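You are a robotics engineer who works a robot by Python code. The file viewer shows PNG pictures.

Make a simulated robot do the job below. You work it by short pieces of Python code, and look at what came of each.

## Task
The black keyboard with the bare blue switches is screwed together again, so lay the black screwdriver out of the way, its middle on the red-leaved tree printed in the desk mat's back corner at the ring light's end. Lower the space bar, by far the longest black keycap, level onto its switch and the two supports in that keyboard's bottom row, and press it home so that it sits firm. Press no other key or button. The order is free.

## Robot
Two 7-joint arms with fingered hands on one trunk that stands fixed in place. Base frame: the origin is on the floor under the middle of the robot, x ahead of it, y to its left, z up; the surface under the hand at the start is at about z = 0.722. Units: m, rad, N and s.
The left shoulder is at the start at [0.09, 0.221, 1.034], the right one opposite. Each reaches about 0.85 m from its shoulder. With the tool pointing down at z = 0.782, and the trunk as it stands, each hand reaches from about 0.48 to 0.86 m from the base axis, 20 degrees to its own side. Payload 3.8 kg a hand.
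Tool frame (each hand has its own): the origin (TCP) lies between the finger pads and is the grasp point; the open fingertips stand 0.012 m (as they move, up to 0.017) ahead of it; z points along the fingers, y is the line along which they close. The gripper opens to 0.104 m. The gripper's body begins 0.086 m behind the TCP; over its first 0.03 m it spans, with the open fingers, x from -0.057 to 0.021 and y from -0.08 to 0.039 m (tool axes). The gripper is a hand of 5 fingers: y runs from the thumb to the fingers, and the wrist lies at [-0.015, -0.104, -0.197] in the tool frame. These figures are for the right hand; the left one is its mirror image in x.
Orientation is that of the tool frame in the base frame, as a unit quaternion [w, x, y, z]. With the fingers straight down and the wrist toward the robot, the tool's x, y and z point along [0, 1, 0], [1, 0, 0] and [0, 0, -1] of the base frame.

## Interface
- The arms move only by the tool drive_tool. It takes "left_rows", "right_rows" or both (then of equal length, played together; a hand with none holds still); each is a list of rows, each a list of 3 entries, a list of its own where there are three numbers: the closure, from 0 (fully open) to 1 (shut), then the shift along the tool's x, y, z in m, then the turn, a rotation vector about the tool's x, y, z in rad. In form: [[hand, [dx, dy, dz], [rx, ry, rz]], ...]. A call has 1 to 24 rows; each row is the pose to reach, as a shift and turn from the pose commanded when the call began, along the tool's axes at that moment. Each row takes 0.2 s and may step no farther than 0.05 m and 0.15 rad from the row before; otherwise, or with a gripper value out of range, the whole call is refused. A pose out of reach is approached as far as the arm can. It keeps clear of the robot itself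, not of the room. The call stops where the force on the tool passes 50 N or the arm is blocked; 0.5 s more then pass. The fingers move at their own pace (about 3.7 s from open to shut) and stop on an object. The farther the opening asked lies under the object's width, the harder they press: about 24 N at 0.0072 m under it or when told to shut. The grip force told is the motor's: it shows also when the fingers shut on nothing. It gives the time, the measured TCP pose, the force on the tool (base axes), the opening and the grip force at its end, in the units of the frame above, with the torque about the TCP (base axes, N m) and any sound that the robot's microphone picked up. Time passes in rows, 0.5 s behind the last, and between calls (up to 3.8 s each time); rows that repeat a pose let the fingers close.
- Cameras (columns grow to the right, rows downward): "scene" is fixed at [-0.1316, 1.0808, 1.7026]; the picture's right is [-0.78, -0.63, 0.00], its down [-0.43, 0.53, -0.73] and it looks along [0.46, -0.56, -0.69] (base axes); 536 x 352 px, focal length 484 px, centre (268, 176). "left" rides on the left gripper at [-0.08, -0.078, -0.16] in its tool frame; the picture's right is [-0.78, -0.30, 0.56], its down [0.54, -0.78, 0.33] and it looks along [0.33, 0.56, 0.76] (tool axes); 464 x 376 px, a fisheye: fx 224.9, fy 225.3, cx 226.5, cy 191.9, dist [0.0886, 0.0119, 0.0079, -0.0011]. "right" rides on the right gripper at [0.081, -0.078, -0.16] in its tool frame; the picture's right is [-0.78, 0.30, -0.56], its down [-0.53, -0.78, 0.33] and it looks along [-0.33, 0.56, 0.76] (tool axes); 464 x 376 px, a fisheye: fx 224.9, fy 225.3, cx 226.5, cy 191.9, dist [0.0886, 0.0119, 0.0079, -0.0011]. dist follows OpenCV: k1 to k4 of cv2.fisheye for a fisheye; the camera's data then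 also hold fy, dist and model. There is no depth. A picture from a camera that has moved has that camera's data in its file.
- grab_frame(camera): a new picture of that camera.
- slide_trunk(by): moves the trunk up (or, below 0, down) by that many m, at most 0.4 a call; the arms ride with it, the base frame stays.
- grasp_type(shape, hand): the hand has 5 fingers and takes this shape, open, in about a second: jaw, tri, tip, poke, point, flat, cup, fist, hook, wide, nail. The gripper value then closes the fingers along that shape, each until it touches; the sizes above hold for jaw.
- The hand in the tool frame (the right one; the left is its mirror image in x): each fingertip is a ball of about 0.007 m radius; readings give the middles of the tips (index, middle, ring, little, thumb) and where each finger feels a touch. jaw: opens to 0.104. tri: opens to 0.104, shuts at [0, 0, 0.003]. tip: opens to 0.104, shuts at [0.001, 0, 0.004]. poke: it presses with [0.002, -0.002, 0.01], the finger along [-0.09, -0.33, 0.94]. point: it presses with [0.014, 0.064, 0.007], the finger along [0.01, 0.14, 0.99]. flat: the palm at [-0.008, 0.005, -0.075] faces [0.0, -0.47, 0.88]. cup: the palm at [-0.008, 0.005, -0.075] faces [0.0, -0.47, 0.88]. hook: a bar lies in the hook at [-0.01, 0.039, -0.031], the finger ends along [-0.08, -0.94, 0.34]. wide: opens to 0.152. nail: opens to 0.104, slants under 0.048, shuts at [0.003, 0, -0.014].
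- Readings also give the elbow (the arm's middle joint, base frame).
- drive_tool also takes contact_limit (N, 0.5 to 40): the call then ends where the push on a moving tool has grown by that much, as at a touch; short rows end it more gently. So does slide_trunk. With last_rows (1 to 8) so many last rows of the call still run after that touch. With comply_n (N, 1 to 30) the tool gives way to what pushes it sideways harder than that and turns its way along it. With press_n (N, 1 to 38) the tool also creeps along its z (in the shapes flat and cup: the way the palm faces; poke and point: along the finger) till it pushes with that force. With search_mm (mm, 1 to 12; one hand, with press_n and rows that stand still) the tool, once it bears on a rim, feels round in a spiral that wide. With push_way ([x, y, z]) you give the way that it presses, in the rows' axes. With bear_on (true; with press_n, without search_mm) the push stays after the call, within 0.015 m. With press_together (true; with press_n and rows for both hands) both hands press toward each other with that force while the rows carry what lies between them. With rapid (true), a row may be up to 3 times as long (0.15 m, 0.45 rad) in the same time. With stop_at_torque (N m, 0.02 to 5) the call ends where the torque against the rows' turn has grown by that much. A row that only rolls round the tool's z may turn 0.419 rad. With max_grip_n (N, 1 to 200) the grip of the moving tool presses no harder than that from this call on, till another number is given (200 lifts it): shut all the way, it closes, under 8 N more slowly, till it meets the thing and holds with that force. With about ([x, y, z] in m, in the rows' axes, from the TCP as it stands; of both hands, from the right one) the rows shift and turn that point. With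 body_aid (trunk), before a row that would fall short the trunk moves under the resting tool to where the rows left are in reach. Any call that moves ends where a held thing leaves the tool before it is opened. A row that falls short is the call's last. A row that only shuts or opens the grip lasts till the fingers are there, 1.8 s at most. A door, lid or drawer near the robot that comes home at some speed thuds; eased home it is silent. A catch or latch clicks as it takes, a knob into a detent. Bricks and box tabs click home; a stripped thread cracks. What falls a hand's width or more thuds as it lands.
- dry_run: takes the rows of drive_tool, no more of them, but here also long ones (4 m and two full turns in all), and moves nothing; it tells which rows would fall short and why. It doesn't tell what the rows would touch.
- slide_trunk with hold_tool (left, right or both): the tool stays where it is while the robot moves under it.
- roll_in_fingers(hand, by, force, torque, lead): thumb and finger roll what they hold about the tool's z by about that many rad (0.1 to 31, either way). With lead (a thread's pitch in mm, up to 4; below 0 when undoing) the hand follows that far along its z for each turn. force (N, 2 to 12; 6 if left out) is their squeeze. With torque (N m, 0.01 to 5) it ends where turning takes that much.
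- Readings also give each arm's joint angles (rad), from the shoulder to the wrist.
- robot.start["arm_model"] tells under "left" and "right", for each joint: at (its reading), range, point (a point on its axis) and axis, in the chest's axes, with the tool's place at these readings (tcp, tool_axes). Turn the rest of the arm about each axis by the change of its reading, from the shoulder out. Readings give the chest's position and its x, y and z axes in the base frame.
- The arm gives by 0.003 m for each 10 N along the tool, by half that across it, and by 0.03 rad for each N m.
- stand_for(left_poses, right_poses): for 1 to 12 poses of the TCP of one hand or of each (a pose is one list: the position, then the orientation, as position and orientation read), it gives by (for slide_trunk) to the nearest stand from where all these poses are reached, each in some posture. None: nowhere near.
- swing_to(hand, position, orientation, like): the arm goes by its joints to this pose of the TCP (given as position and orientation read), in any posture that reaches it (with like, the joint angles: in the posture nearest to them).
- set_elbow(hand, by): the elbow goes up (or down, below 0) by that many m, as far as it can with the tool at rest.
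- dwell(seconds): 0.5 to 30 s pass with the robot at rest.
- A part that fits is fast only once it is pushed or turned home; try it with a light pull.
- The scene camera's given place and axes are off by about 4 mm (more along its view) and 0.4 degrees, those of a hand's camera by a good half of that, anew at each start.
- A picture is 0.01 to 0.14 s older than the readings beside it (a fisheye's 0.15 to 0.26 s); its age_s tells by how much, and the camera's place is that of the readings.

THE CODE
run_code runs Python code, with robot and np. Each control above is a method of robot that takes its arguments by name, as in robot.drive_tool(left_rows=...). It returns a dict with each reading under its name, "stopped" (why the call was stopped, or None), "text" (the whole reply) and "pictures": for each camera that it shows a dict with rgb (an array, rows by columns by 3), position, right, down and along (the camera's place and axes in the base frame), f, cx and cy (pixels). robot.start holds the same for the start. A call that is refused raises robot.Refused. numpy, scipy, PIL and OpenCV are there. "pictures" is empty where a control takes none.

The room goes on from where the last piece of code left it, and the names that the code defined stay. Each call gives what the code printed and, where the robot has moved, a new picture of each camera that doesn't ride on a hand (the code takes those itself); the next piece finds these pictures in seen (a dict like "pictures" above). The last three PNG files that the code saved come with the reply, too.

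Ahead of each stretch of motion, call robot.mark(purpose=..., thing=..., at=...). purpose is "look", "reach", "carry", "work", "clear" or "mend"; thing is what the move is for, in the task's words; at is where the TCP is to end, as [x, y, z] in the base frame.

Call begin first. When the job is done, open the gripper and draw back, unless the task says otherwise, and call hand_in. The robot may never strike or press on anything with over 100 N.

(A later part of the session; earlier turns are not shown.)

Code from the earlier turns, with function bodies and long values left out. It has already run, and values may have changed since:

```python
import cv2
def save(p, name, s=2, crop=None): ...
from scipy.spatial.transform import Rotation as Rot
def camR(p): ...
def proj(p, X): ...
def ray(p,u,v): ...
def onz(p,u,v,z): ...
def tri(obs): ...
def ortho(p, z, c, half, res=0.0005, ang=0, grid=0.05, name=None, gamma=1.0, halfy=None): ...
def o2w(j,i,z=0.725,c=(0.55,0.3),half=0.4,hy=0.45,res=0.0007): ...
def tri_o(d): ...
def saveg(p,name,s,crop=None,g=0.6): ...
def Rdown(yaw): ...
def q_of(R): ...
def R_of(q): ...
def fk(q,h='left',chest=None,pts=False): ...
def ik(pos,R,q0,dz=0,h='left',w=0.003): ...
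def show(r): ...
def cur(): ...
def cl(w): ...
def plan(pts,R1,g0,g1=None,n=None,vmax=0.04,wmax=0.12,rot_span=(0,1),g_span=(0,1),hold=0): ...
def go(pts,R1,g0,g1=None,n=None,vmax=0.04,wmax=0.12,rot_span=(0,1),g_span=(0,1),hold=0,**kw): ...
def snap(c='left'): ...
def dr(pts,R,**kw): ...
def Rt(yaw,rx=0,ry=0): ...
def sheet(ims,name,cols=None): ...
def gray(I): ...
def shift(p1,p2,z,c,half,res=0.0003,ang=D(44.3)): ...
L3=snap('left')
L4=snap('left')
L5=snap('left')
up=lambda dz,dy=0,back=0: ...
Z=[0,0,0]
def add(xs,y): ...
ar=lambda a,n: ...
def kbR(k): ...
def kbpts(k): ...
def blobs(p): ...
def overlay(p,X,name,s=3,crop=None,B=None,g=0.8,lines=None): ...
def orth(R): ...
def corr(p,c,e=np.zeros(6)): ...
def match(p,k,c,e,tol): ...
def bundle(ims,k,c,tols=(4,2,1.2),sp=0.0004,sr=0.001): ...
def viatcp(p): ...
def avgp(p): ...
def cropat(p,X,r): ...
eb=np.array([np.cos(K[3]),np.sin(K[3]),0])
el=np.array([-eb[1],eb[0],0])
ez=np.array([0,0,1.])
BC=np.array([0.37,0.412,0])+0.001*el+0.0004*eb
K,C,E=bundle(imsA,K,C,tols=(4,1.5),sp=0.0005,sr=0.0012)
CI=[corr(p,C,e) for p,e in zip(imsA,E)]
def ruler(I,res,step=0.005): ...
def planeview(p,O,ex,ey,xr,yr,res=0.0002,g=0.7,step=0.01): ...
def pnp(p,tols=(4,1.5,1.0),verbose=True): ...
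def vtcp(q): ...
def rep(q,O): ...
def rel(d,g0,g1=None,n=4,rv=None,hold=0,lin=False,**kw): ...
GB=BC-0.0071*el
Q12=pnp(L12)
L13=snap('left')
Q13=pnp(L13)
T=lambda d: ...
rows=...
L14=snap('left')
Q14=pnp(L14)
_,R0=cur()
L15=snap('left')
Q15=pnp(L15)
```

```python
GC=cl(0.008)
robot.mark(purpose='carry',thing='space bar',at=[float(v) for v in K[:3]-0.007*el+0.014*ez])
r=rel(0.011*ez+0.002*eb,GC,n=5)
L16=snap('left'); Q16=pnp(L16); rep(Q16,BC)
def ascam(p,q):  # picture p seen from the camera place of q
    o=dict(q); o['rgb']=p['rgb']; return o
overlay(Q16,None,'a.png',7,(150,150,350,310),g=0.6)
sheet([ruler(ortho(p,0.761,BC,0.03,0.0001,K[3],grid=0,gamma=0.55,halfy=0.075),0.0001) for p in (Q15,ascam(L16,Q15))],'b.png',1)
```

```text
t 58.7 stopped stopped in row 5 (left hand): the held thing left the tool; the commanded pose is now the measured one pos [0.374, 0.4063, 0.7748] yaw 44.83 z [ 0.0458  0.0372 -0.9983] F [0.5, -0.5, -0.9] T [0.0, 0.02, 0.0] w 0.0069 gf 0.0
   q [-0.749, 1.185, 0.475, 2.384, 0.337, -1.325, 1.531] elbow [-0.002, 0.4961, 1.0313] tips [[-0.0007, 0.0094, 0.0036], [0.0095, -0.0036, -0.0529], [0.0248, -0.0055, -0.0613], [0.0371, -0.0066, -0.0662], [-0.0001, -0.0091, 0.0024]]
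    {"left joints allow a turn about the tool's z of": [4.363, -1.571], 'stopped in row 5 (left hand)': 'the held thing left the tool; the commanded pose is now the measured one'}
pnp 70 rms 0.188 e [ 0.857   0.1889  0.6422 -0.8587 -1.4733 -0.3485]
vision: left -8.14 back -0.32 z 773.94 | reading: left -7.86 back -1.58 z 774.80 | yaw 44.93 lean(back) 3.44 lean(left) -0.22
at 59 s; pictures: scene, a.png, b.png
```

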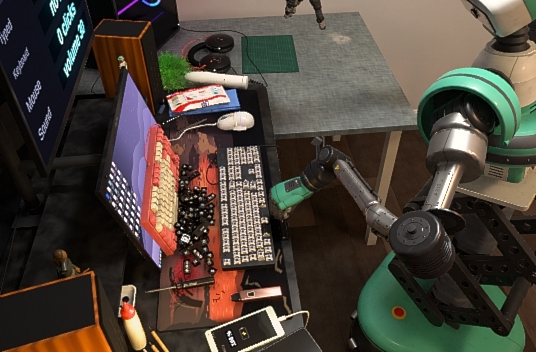

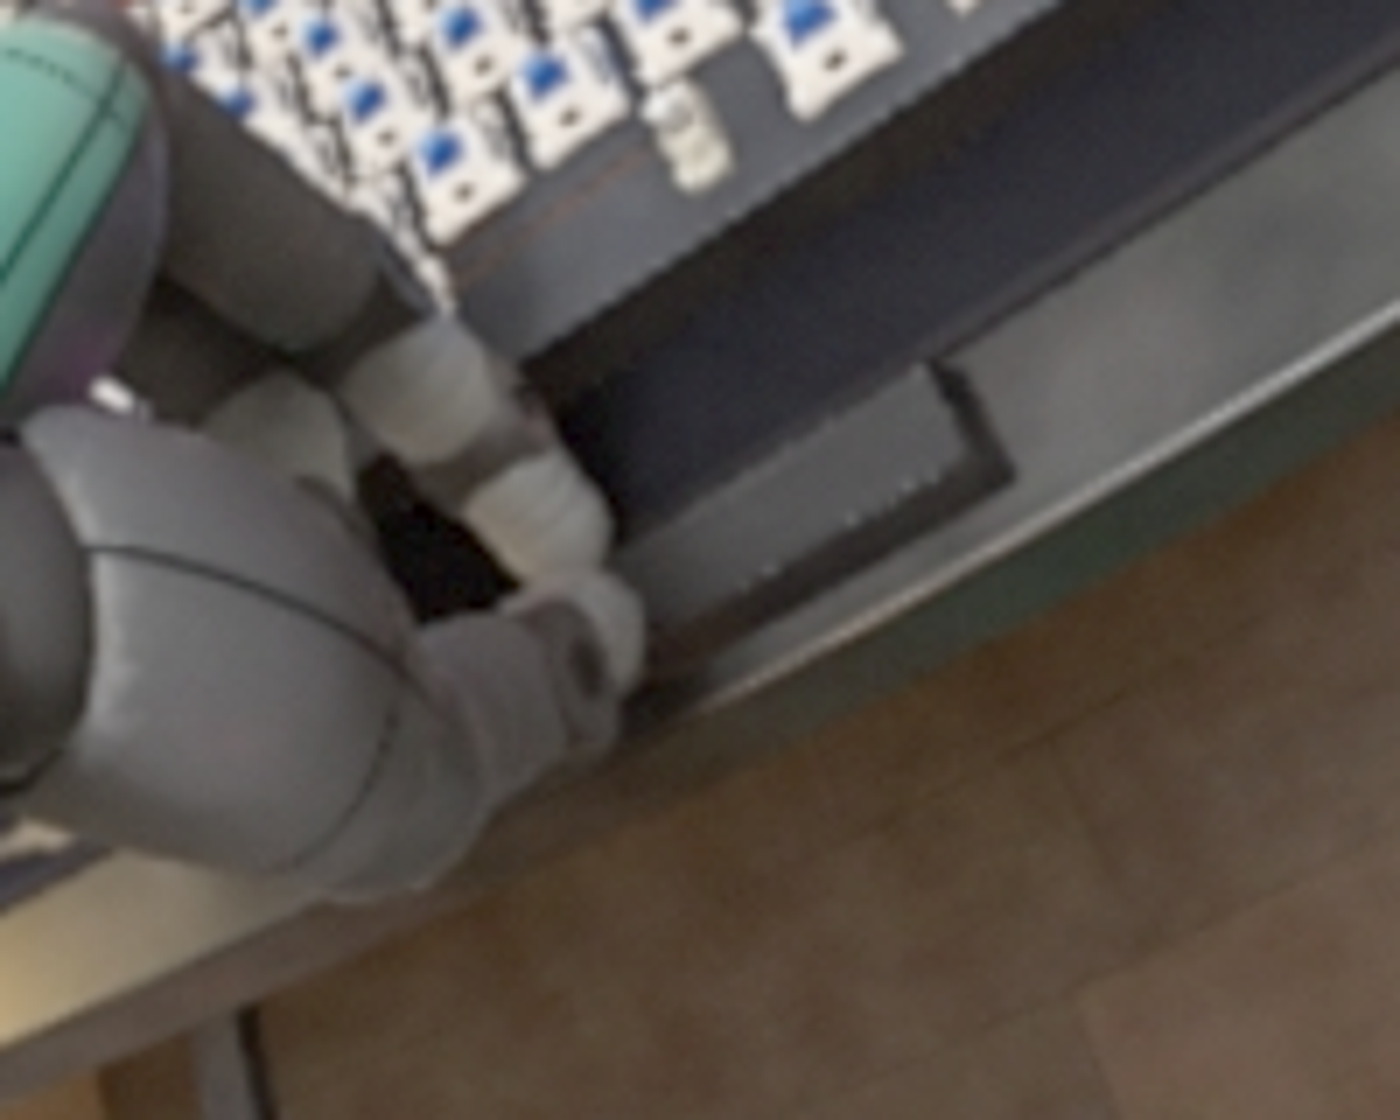

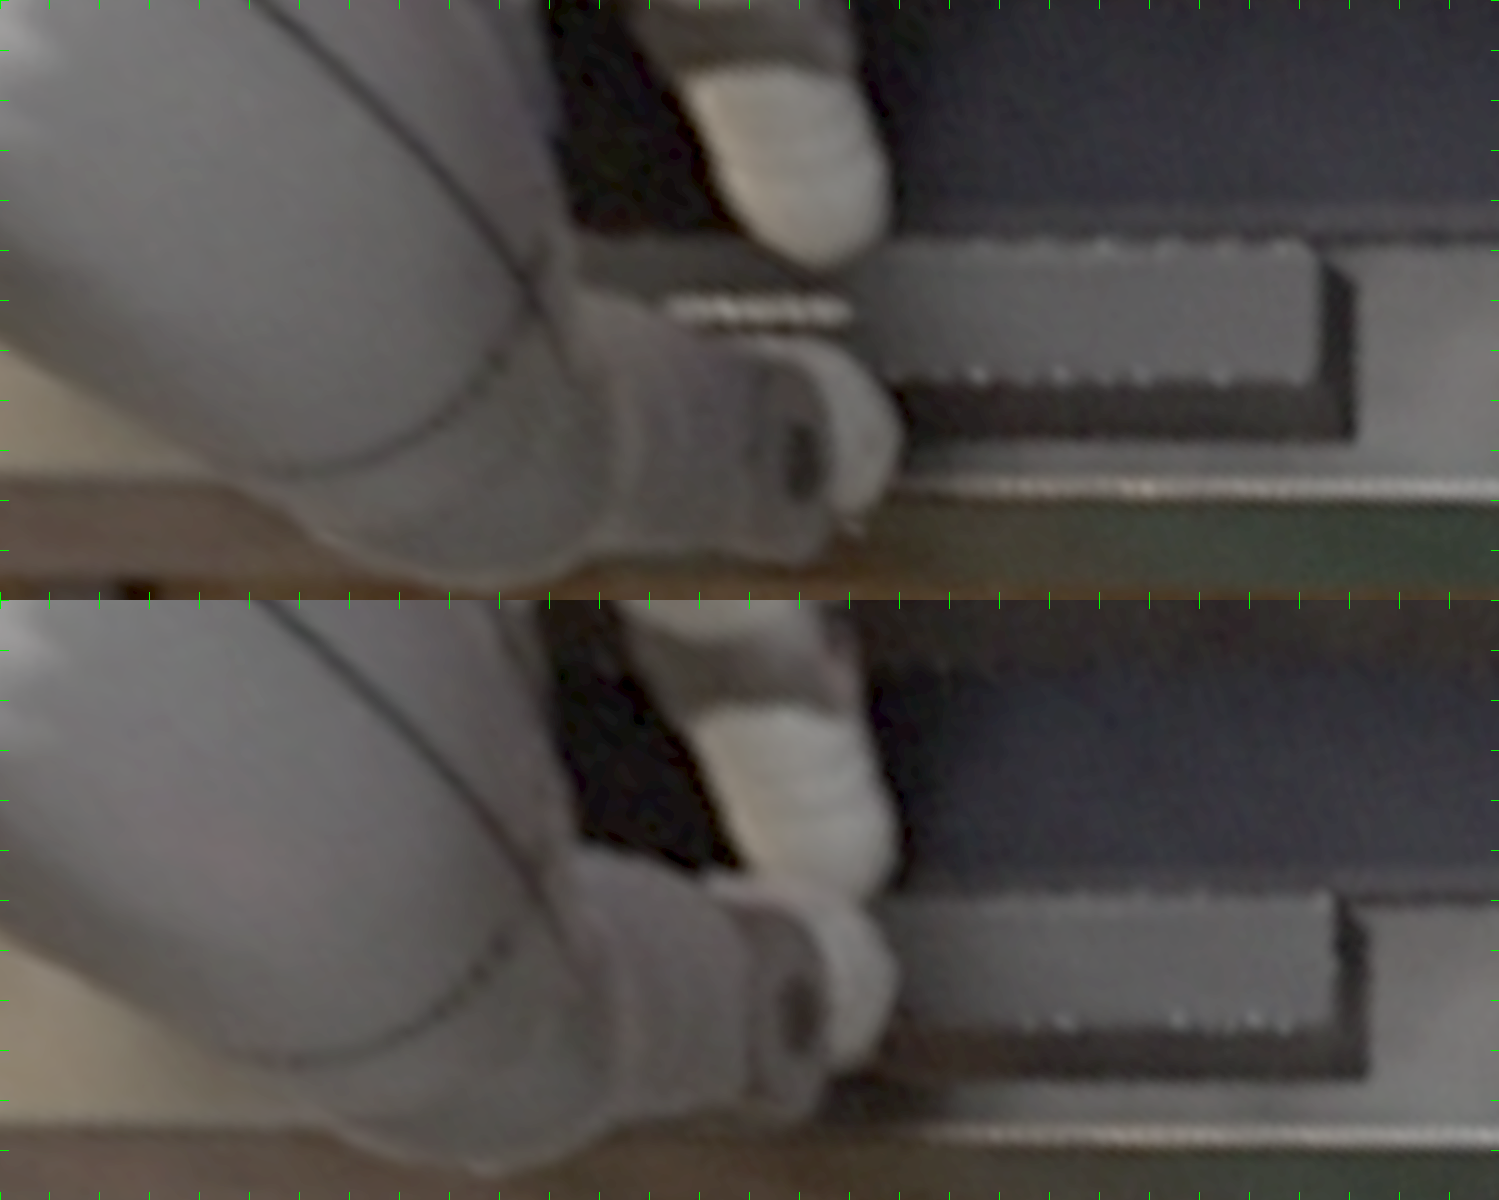

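```python
sheet([ruler(ortho(p,z,BC,0.04,0.0001,K[3],grid=0,gamma=0.55,halfy=0.075),0.0001) for p,z in ((Q16,0.761),(Q16,0.7515))],'b.png',1)
sheet([overlay(p,None,None,7,(195,175,305,285),g=0.6) for p in (L3,L4,L5,L14,L15,L16)],'a.png',3)
def sub(p,box): 
    return cv2.resize(cv2.cvtColor(np.asarray(p['rgb']).astype(np.uint8),cv2.COLOR_RGB2GRAY)[box[1]:box[3],box[0]:box[2]].astype(np.float32),None,fx=10,fy=10,interpolation=cv2.INTER_CUBIC)
def pshift(p,q,box,m=4):
    A=sub(p,box); B=sub(q,(box[0]-m,box[1]-m,box[2]+m,box[3]+m)); _,v,_,l=cv2.minMaxLoc(cv2.matchTemplate(B,A,cv2.TM_CCOEFF_NORMED)); return np.array(l)/10-m,round(v,2)
print(pshift(L3,L4,(236,224,254,240)),pshift(L3,L5,(236,224,254,240)))
# bar end profile from the low side views
sheet([planeview(p,BC+0.058*el+0.7515*ez,-eb,-ez,(-0.02,0.02),(-0.02,0.008),res=0.00006,g=0.55,step=0.005) for p in (CI[4],CI[5],CI[6])],'c.png')
```

```text
(array([ 1.2, -0.1]), 0.99) (array([0.3, 0.2]), 0.99)
at 59 s; pictures: b.png
```

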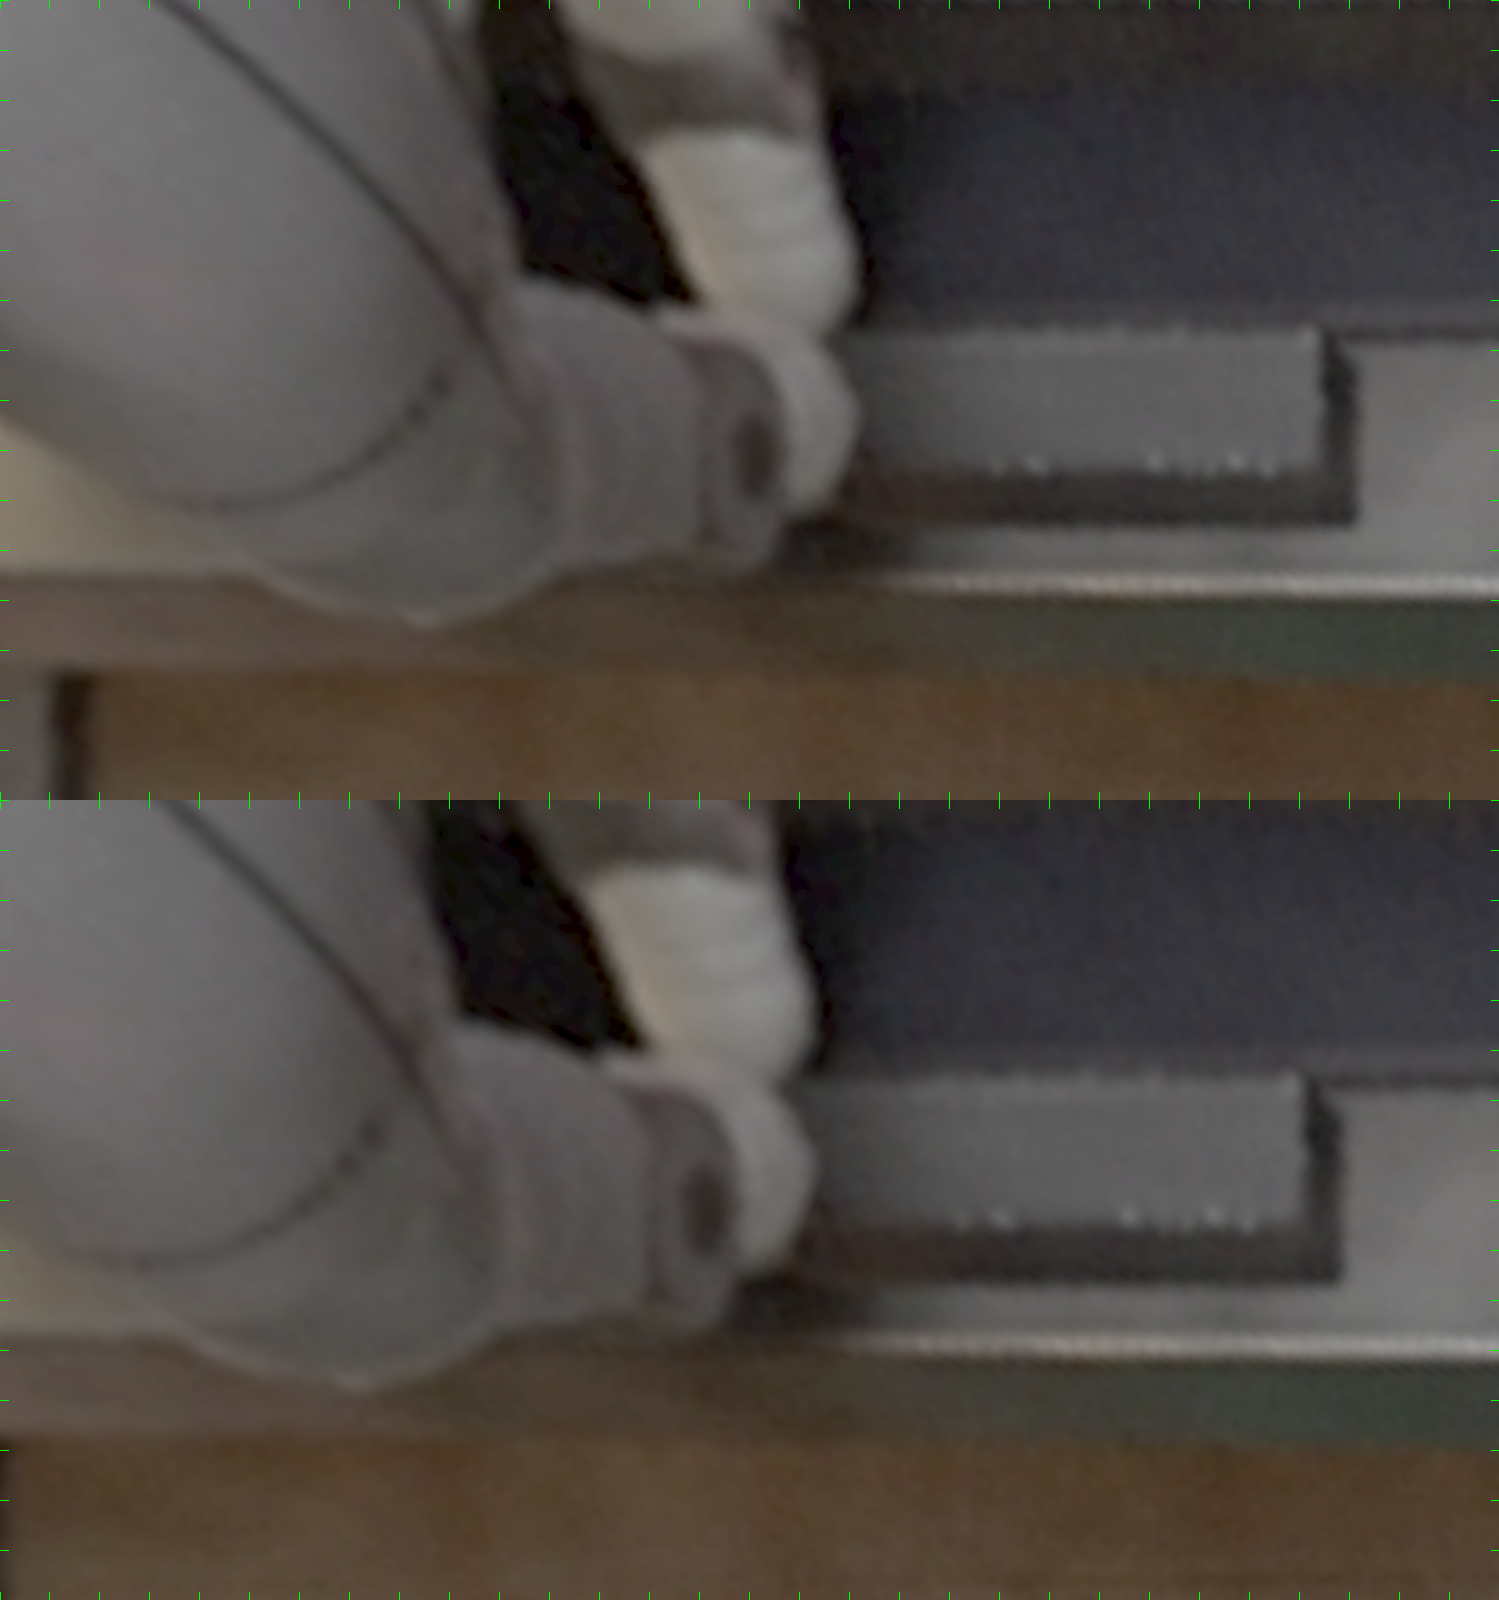

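View /workdir/runs/start0/a.png

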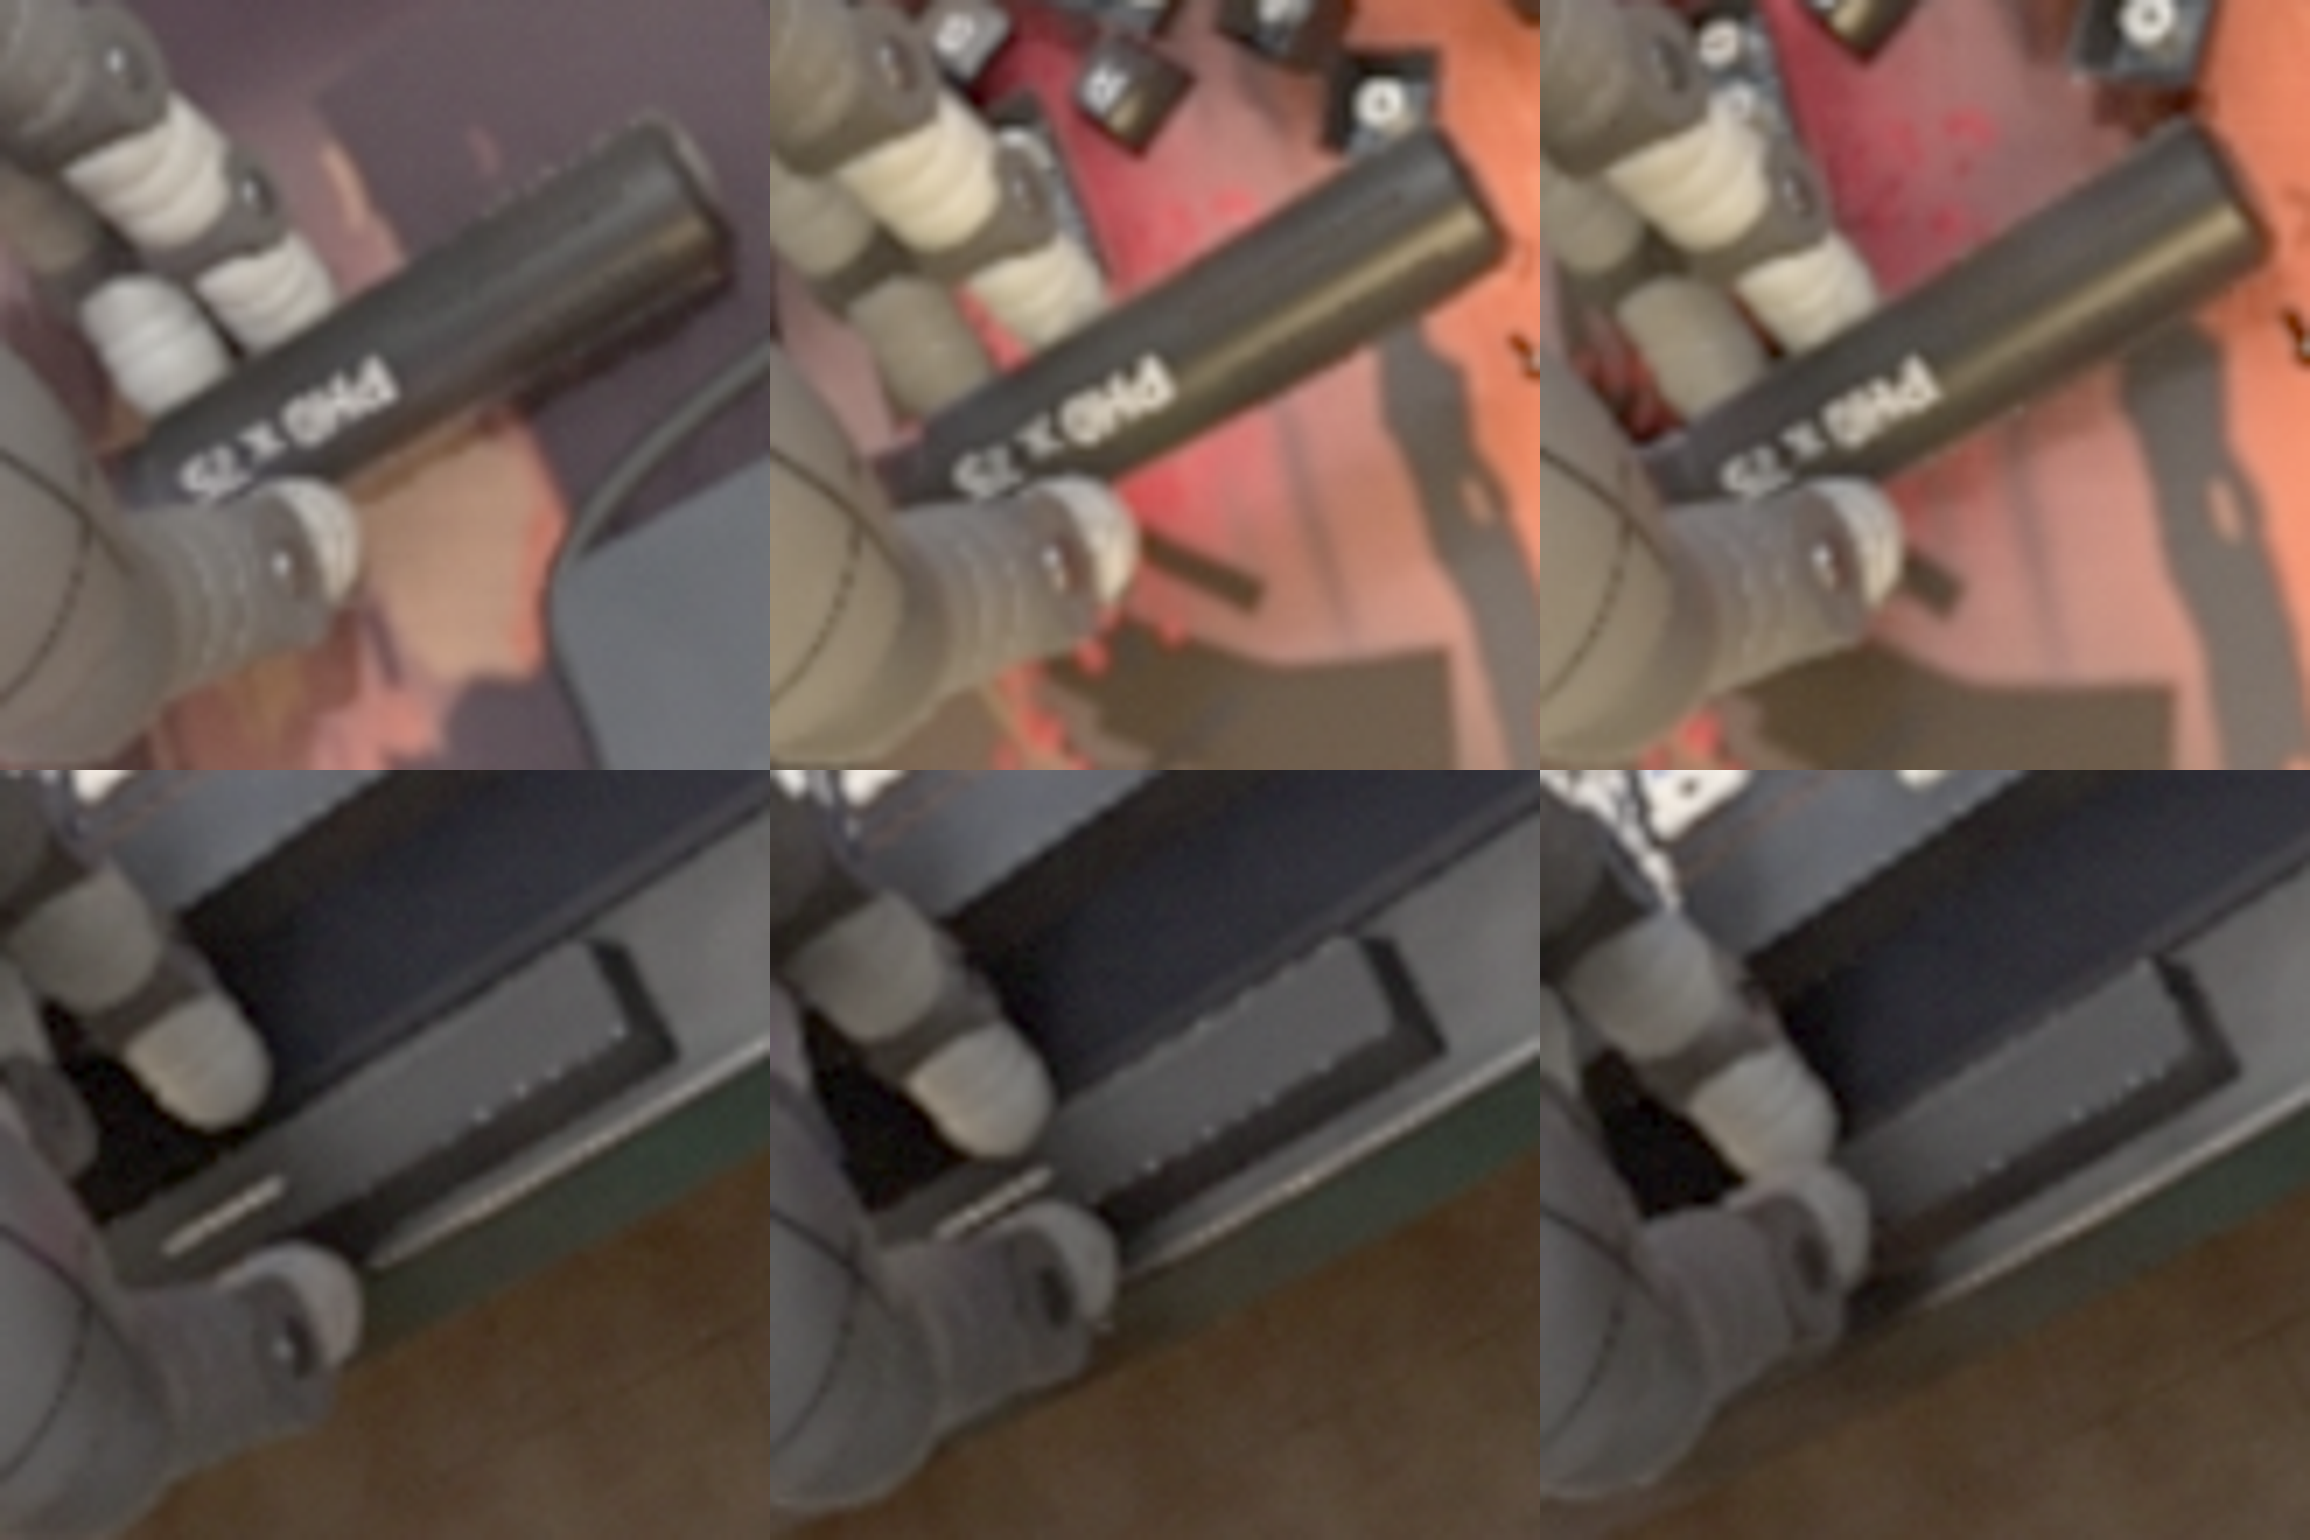

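View /workdir/runs/start0/c.png

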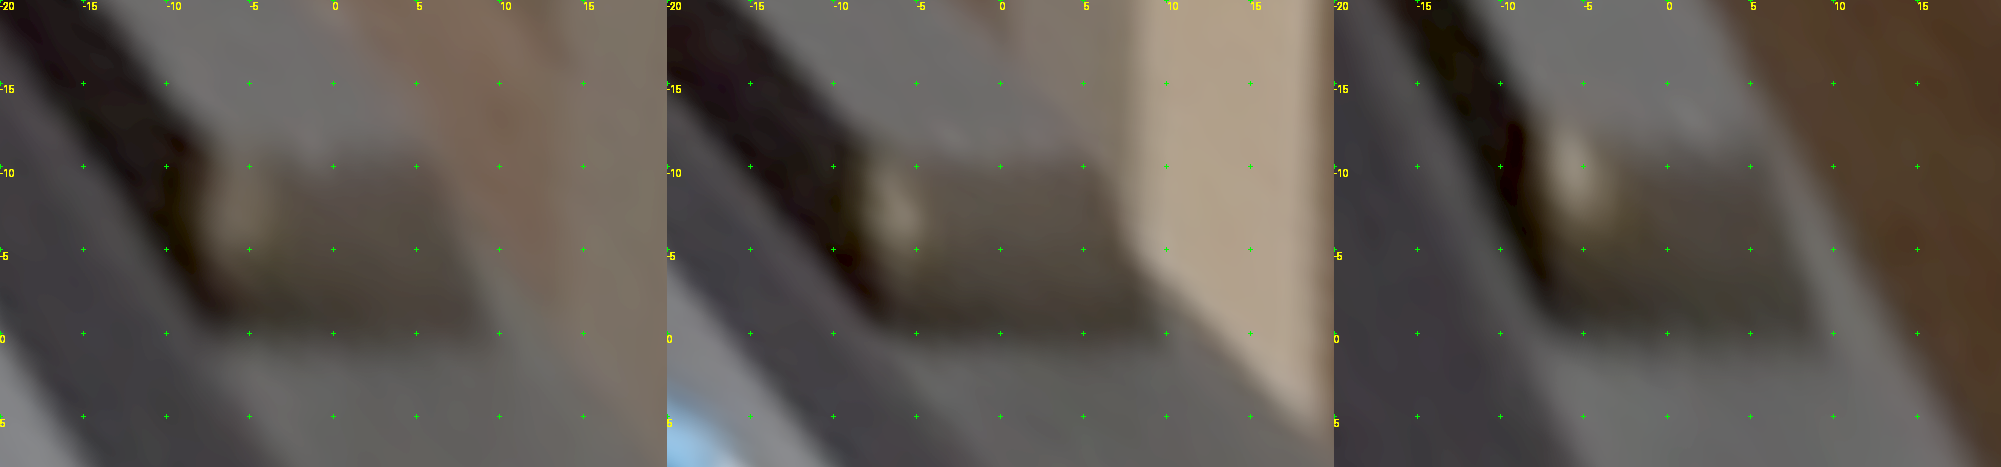

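```python
p0,R0=cur()
Rb2=Rt(45.0,-12)
rv=Rot.from_matrix(R0.T@Rb2).as_rotvec()
# now: back -0.9, z 0.7744 ; want back -5.8, z 0.7625
d=-0.0049*eb+0.0005*el
rows=[]
for i,(s,w_,dz) in enumerate([(0.1,0.014,0),(0.35,0.02,0),(0.65,0.026,0),(0.9,0.029,-0.001),(1,0.029,-0.003),(1,0.029,-0.006),(1,0.029,-0.009),(1,0.029,-0.0112),(1,0.029,-0.012)]):
    rows.append([cl(w_),T(d*s+dz*ez),[float(v) for v in rv*s]])
print(robot.dry_run(left_rows=rows+[[0.7,T(0.025*ez),rows[-1][2]],[0.7,T(0.025*ez+0.048*eb),rows[-1][2]]])['text'][:260])
```

```text
every row is in reach
left fingertips at the last pose, as now bent (base frame): [[0.416, 0.448, 0.798], [0.391, 0.437, 0.851], [0.377, 0.446, 0.859], [0.367, 0.453, 0.863], [0.402, 0.435, 0.796]]
at 59 s; pictures: scene
```

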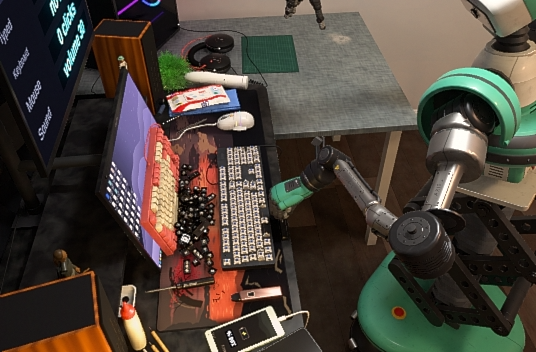

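```python
robot.mark(purpose='mend',thing='space bar',at=[float(v) for v in p0+d-0.012*ez])
r=show(robot.drive_tool(left_rows=rows,contact_limit=3))
L17=snap('left'); Q17=pnp(L17); rep(Q17,BC)
sheet([ruler(ortho(p,z,BC,0.035,0.0001,K[3],grid=0,gamma=0.55,halfy=0.075),0.0001) for p,z in ((Q17,0.761),(Q17,0.7515))],'b.png',1)
```

```text
t 61.0 stopped None pos [0.3692, 0.4042, 0.7623] yaw 44.97 z [ 0.1466  0.1459 -0.9784] F [-0.1, -0.1, -0.5] T [0.01, 0.01, 0.0] w 0.0271 gf 0.0
   q [-0.749, 1.199, 0.311, 2.41, 0.042, -1.342, 1.693] elbow [0.0019, 0.4954, 1.0314] tips [[0.0006, 0.0208, 0.0037], [0.0091, -0.0043, -0.0469], [0.0243, -0.0067, -0.0556], [0.0361, -0.0077, -0.061], [-0.0005, -0.021, 0.0031]]
    {"left joints allow a turn about the tool's z of": [1.047, -0.873]}
pnp 71 rms 0.257 e [ 0.3973 -1.0558  0.0222  0.6318 -0.0705 -1.075 ]
vision: left -6.77 back -4.89 z 762.70 | reading: left -5.97 back -6.46 z 762.30 | yaw 44.89 lean(back) 11.80 lean(left) 0.04
at 61 s; pictures: scene, b.png
```

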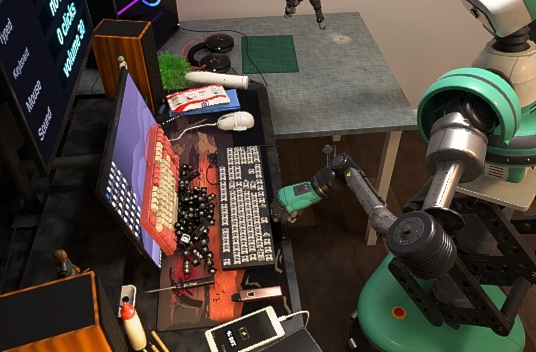

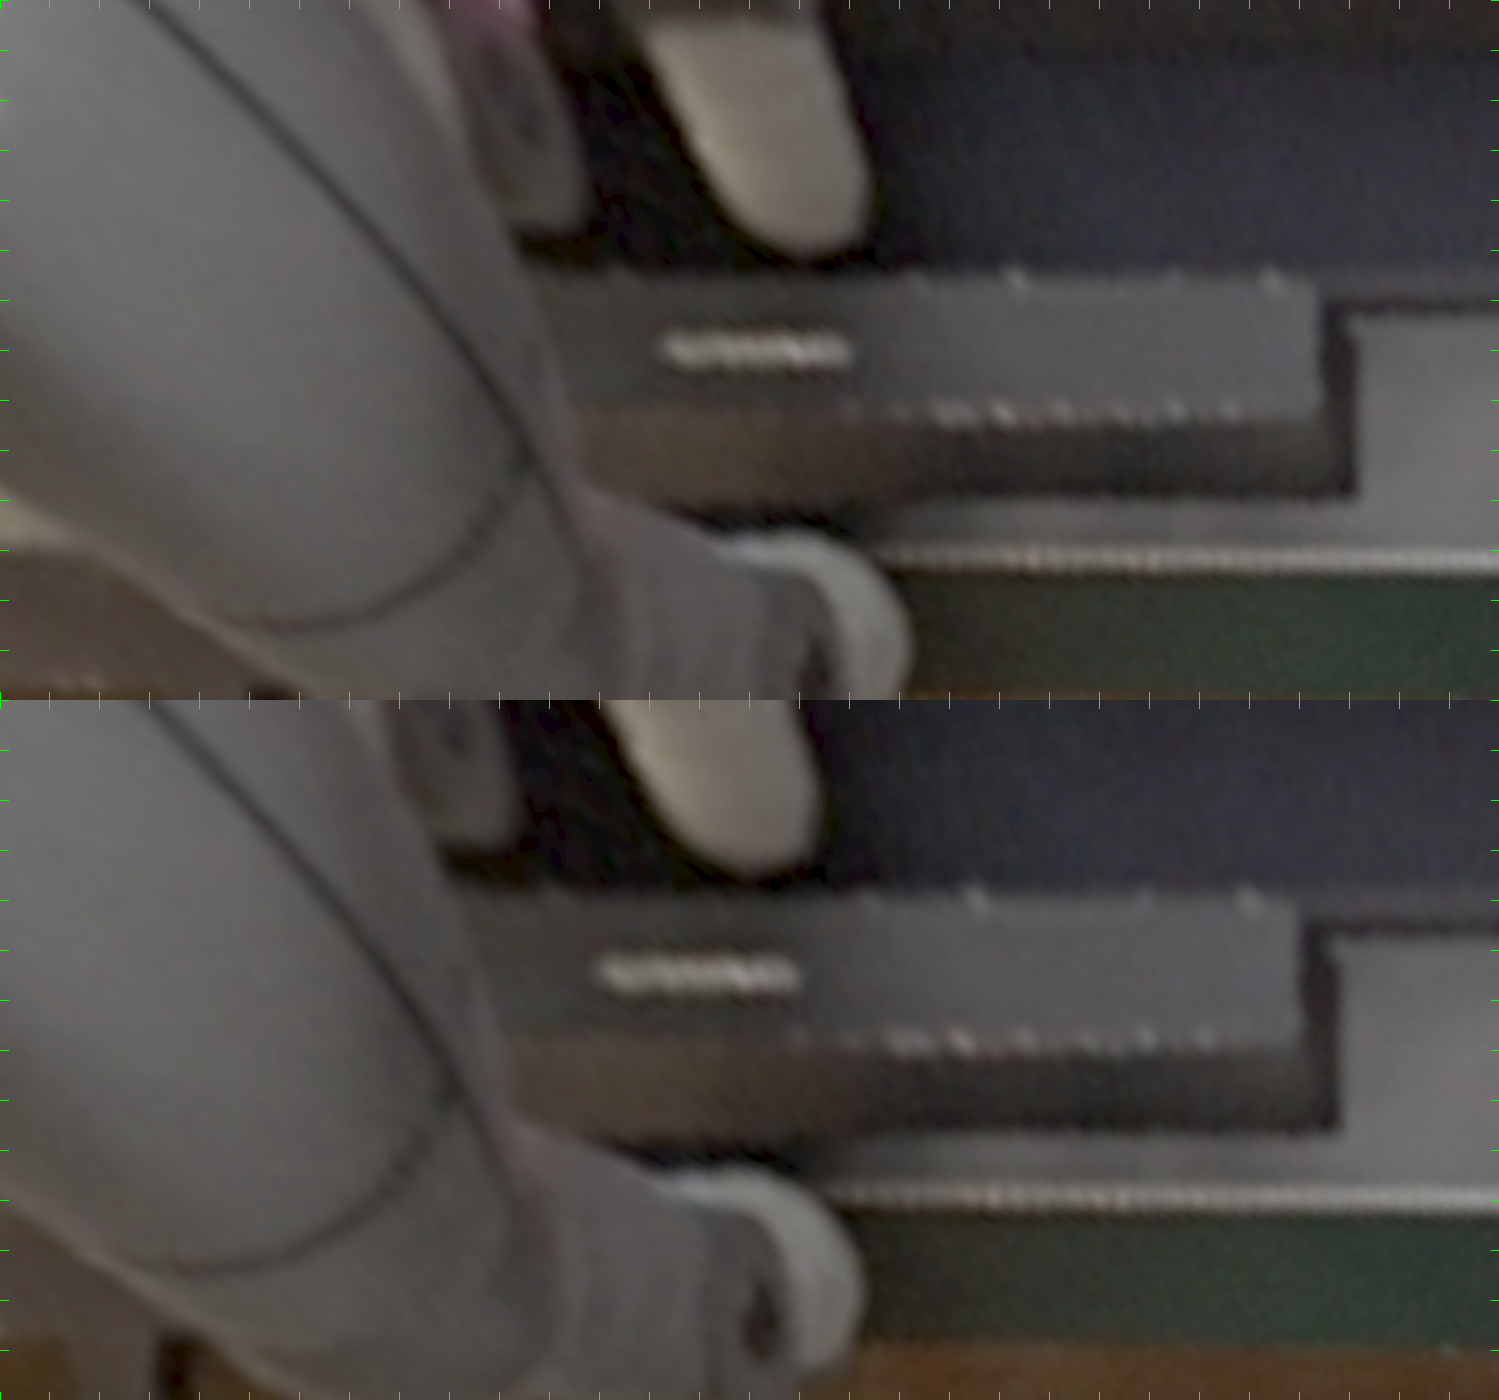

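```python
_,R0=cur()
r=show(robot.drive_tool(left_rows=[[cl(w_),Z,Z] for w_ in (0.024,0.02,0.016,0.016,0.016,0.016,0.016)],press_n=2,push_way=T(-ez),max_grip_n=2.5))
L18=snap('left'); Q18=pnp(L18); rep(Q18,BC)
sheet([ruler(ortho(p,z,BC,0.035,0.0001,K[3],grid=0,gamma=0.55,halfy=0.075),0.0001) for p,z in ((Q18,0.761),(Q18,0.7515))],'b.png',1)
```

```text
t 63.5 stopped None pos [0.37, 0.4042, 0.762] yaw 44.97 z [ 0.1466  0.1459 -0.9784] F [-0.7, 0.9, 3.8] T [0.03, 0.02, -0.01] w 0.014 gf 0.8
   q [-0.745, 1.203, 0.304, 2.407, 0.042, -1.342, 1.696] elbow [0.0029, 0.4977, 1.0296] tips [[-0.0015, 0.0132, 0.0035], [0.0086, -0.003, -0.0507], [0.0256, -0.0054, -0.0591], [0.0361, -0.0084, -0.0654], [0.0001, -0.0152, 0.0027]]
    {'left_mean force': [-0.14, -0.08, 1.62], 'left_touch': [[-0.0019, 0.0118, 0.0093], None, None, None, [-0.0002, -0.009, 0.0083]], 'right_mean force': [-0.02, -0.09, 0.25], "left joints allow a turn about the tool's z of": [1.047, -0.873]}
pnp 74 rms 0.263 e [ 0.2783 -0.3582 -0.405  -0.8242 -0.6119 -2.4365]
vision: left -7.19 back -4.71 z 762.01 | reading: left -6.54 back -5.89 z 762.00 | yaw 44.90 lean(back) 11.86 lean(left) 0.03
at 64 s; pictures: scene, b.png
```

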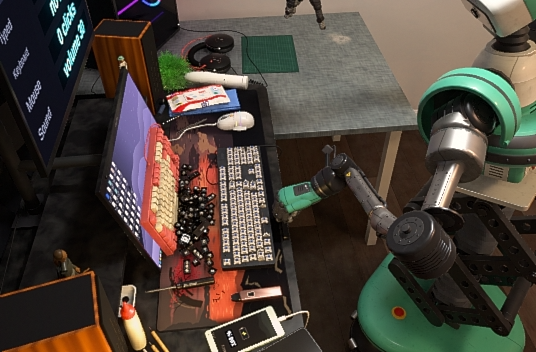

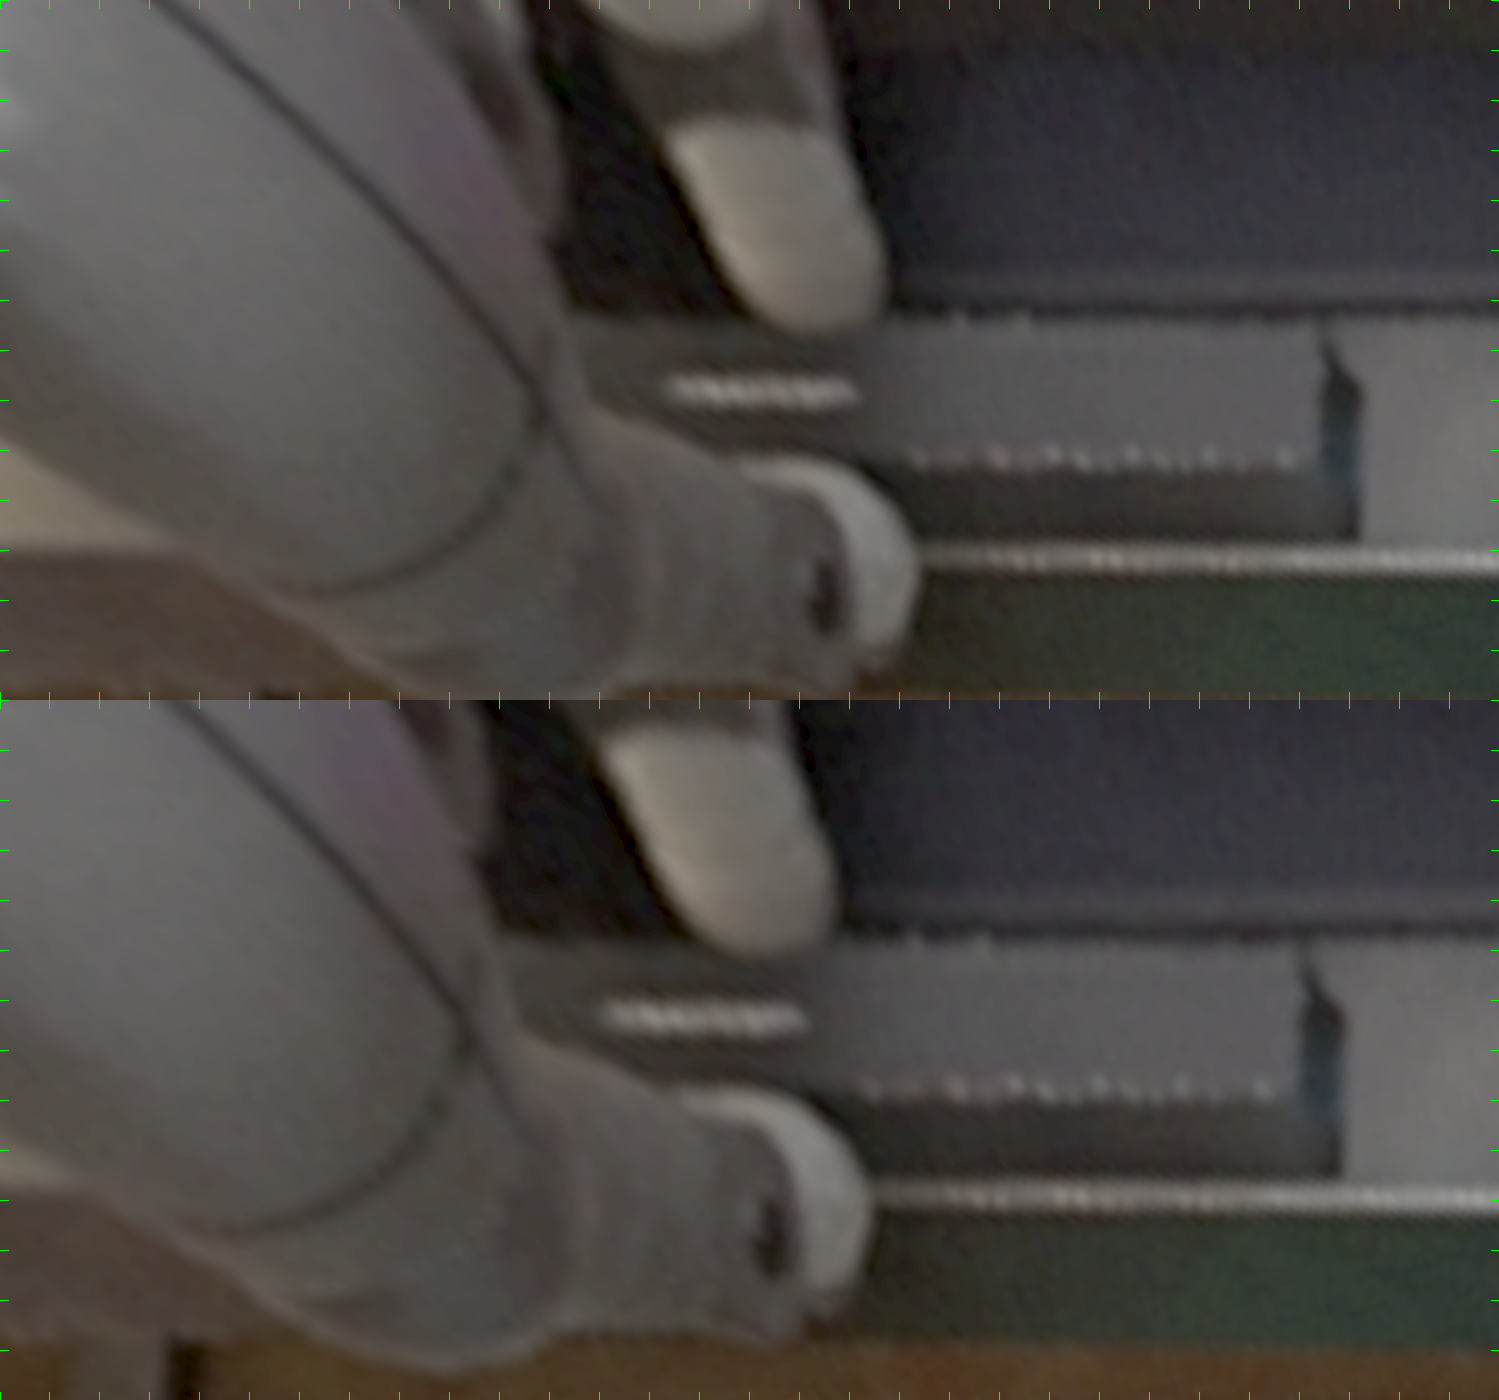

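```python
_,R0=cur()
r=show(robot.drive_tool(left_rows=[[1,Z,Z]]*3,press_n=2,push_way=T(-ez),max_grip_n=2.5))
L19=snap('left'); Q19=pnp(L19); rep(Q19,BC)
tp=r['left_fingertips']
if tp[0][1]-tp[4][1]>0.023:
    robot.mark(purpose='carry',thing='space bar',at=[float(v) for v in K[:3]-0.007*el+0.012*ez])
    r=show(robot.drive_tool(left_rows=[[1,T(0.002*ez+0.001*eb),Z],[1,T(0.005*ez+0.003*eb),Z],[1,T(0.007*ez+0.004*eb),Z]]))
L20=snap('left'); Q20=pnp(L20); rep(Q20,BC)
sheet([ruler(ortho(p,0.761,BC,0.03,0.0001,K[3],grid=0,gamma=0.55,halfy=0.075),0.0001) for p in (Q19,ascam(L20,Q19))],'b.png',1)
```

```text
t 64.3 stopped None pos [0.3702, 0.4044, 0.7619] yaw 44.97 z [ 0.1466  0.1459 -0.9784] F [0.4, 0.1, 2.6] T [-0.03, -0.03, 0.03] w 0.0155 gf 2.2
   q [-0.745, 1.203, 0.304, 2.407, 0.04, -1.34, 1.696] elbow [0.0029, 0.4977, 1.0296] tips [[-0.0015, 0.0132, 0.0035], [0.0078, -0.0026, -0.0509], [0.0256, -0.0054, -0.0591], [0.0361, -0.0084, -0.0654], [0.0001, -0.0152, 0.0027]]
    {'left_mean force': [0.32, -0.15, 2.85], 'left_touch': [[-0.002, 0.0128, 0.0089], None, None, None, [-0.0002, -0.0098, 0.0071]], 'right_mean force': [-0.31, -0.17, 0.36], "left joints allow a turn about the tool's z of": [1.047, -0.873]}
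pnp 74 rms 0.268 e [ 0.2674 -0.2431 -0.5258 -0.8109 -0.6335 -2.3719]
vision: left -7.13 back -4.57 z 761.92 | reading: left -6.54 back -5.61 z 761.90 | yaw 44.92 lean(back) 11.88 lean(left) 0.03
t 65.2 stopped None pos [0.3729, 0.4073, 0.7703] yaw 44.97 z [ 0.1466  0.1459 -0.9784] F [0.2, -0.1, 0.6] T [-0.02, 0.01, 0.01] w 0.0153 gf 1.8
   q [-0.752, 1.189, 0.344, 2.414, 0.065, -1.342, 1.663] elbow [-0.002, 0.4951, 1.0287] tips [[-0.0012, 0.0121, 0.0027], [0.0077, -0.003, -0.051], [0.0256, -0.0054, -0.0591], [0.0361, -0.0084, -0.0654], [0.0001, -0.0152, 0.0027]]
    {'left_touch': [[-0.0014, 0.0078, 0.0036], None, None, None, [-0.0001, -0.0079, 0.0047]], "left joints allow a turn about the tool's z of": [4.712, -0.873]}
pnp 72 rms 0.258 e [ 1.1135  0.3289  0.4841 -1.1685  0.1826 -1.957 ]
vision: left -6.59 back -0.80 z 767.95 | reading: left -6.38 back -1.65 z 770.30 | yaw 44.92 lean(back) 11.76 lean(left) 0.03
at 65 s; pictures: scene, b.png
```

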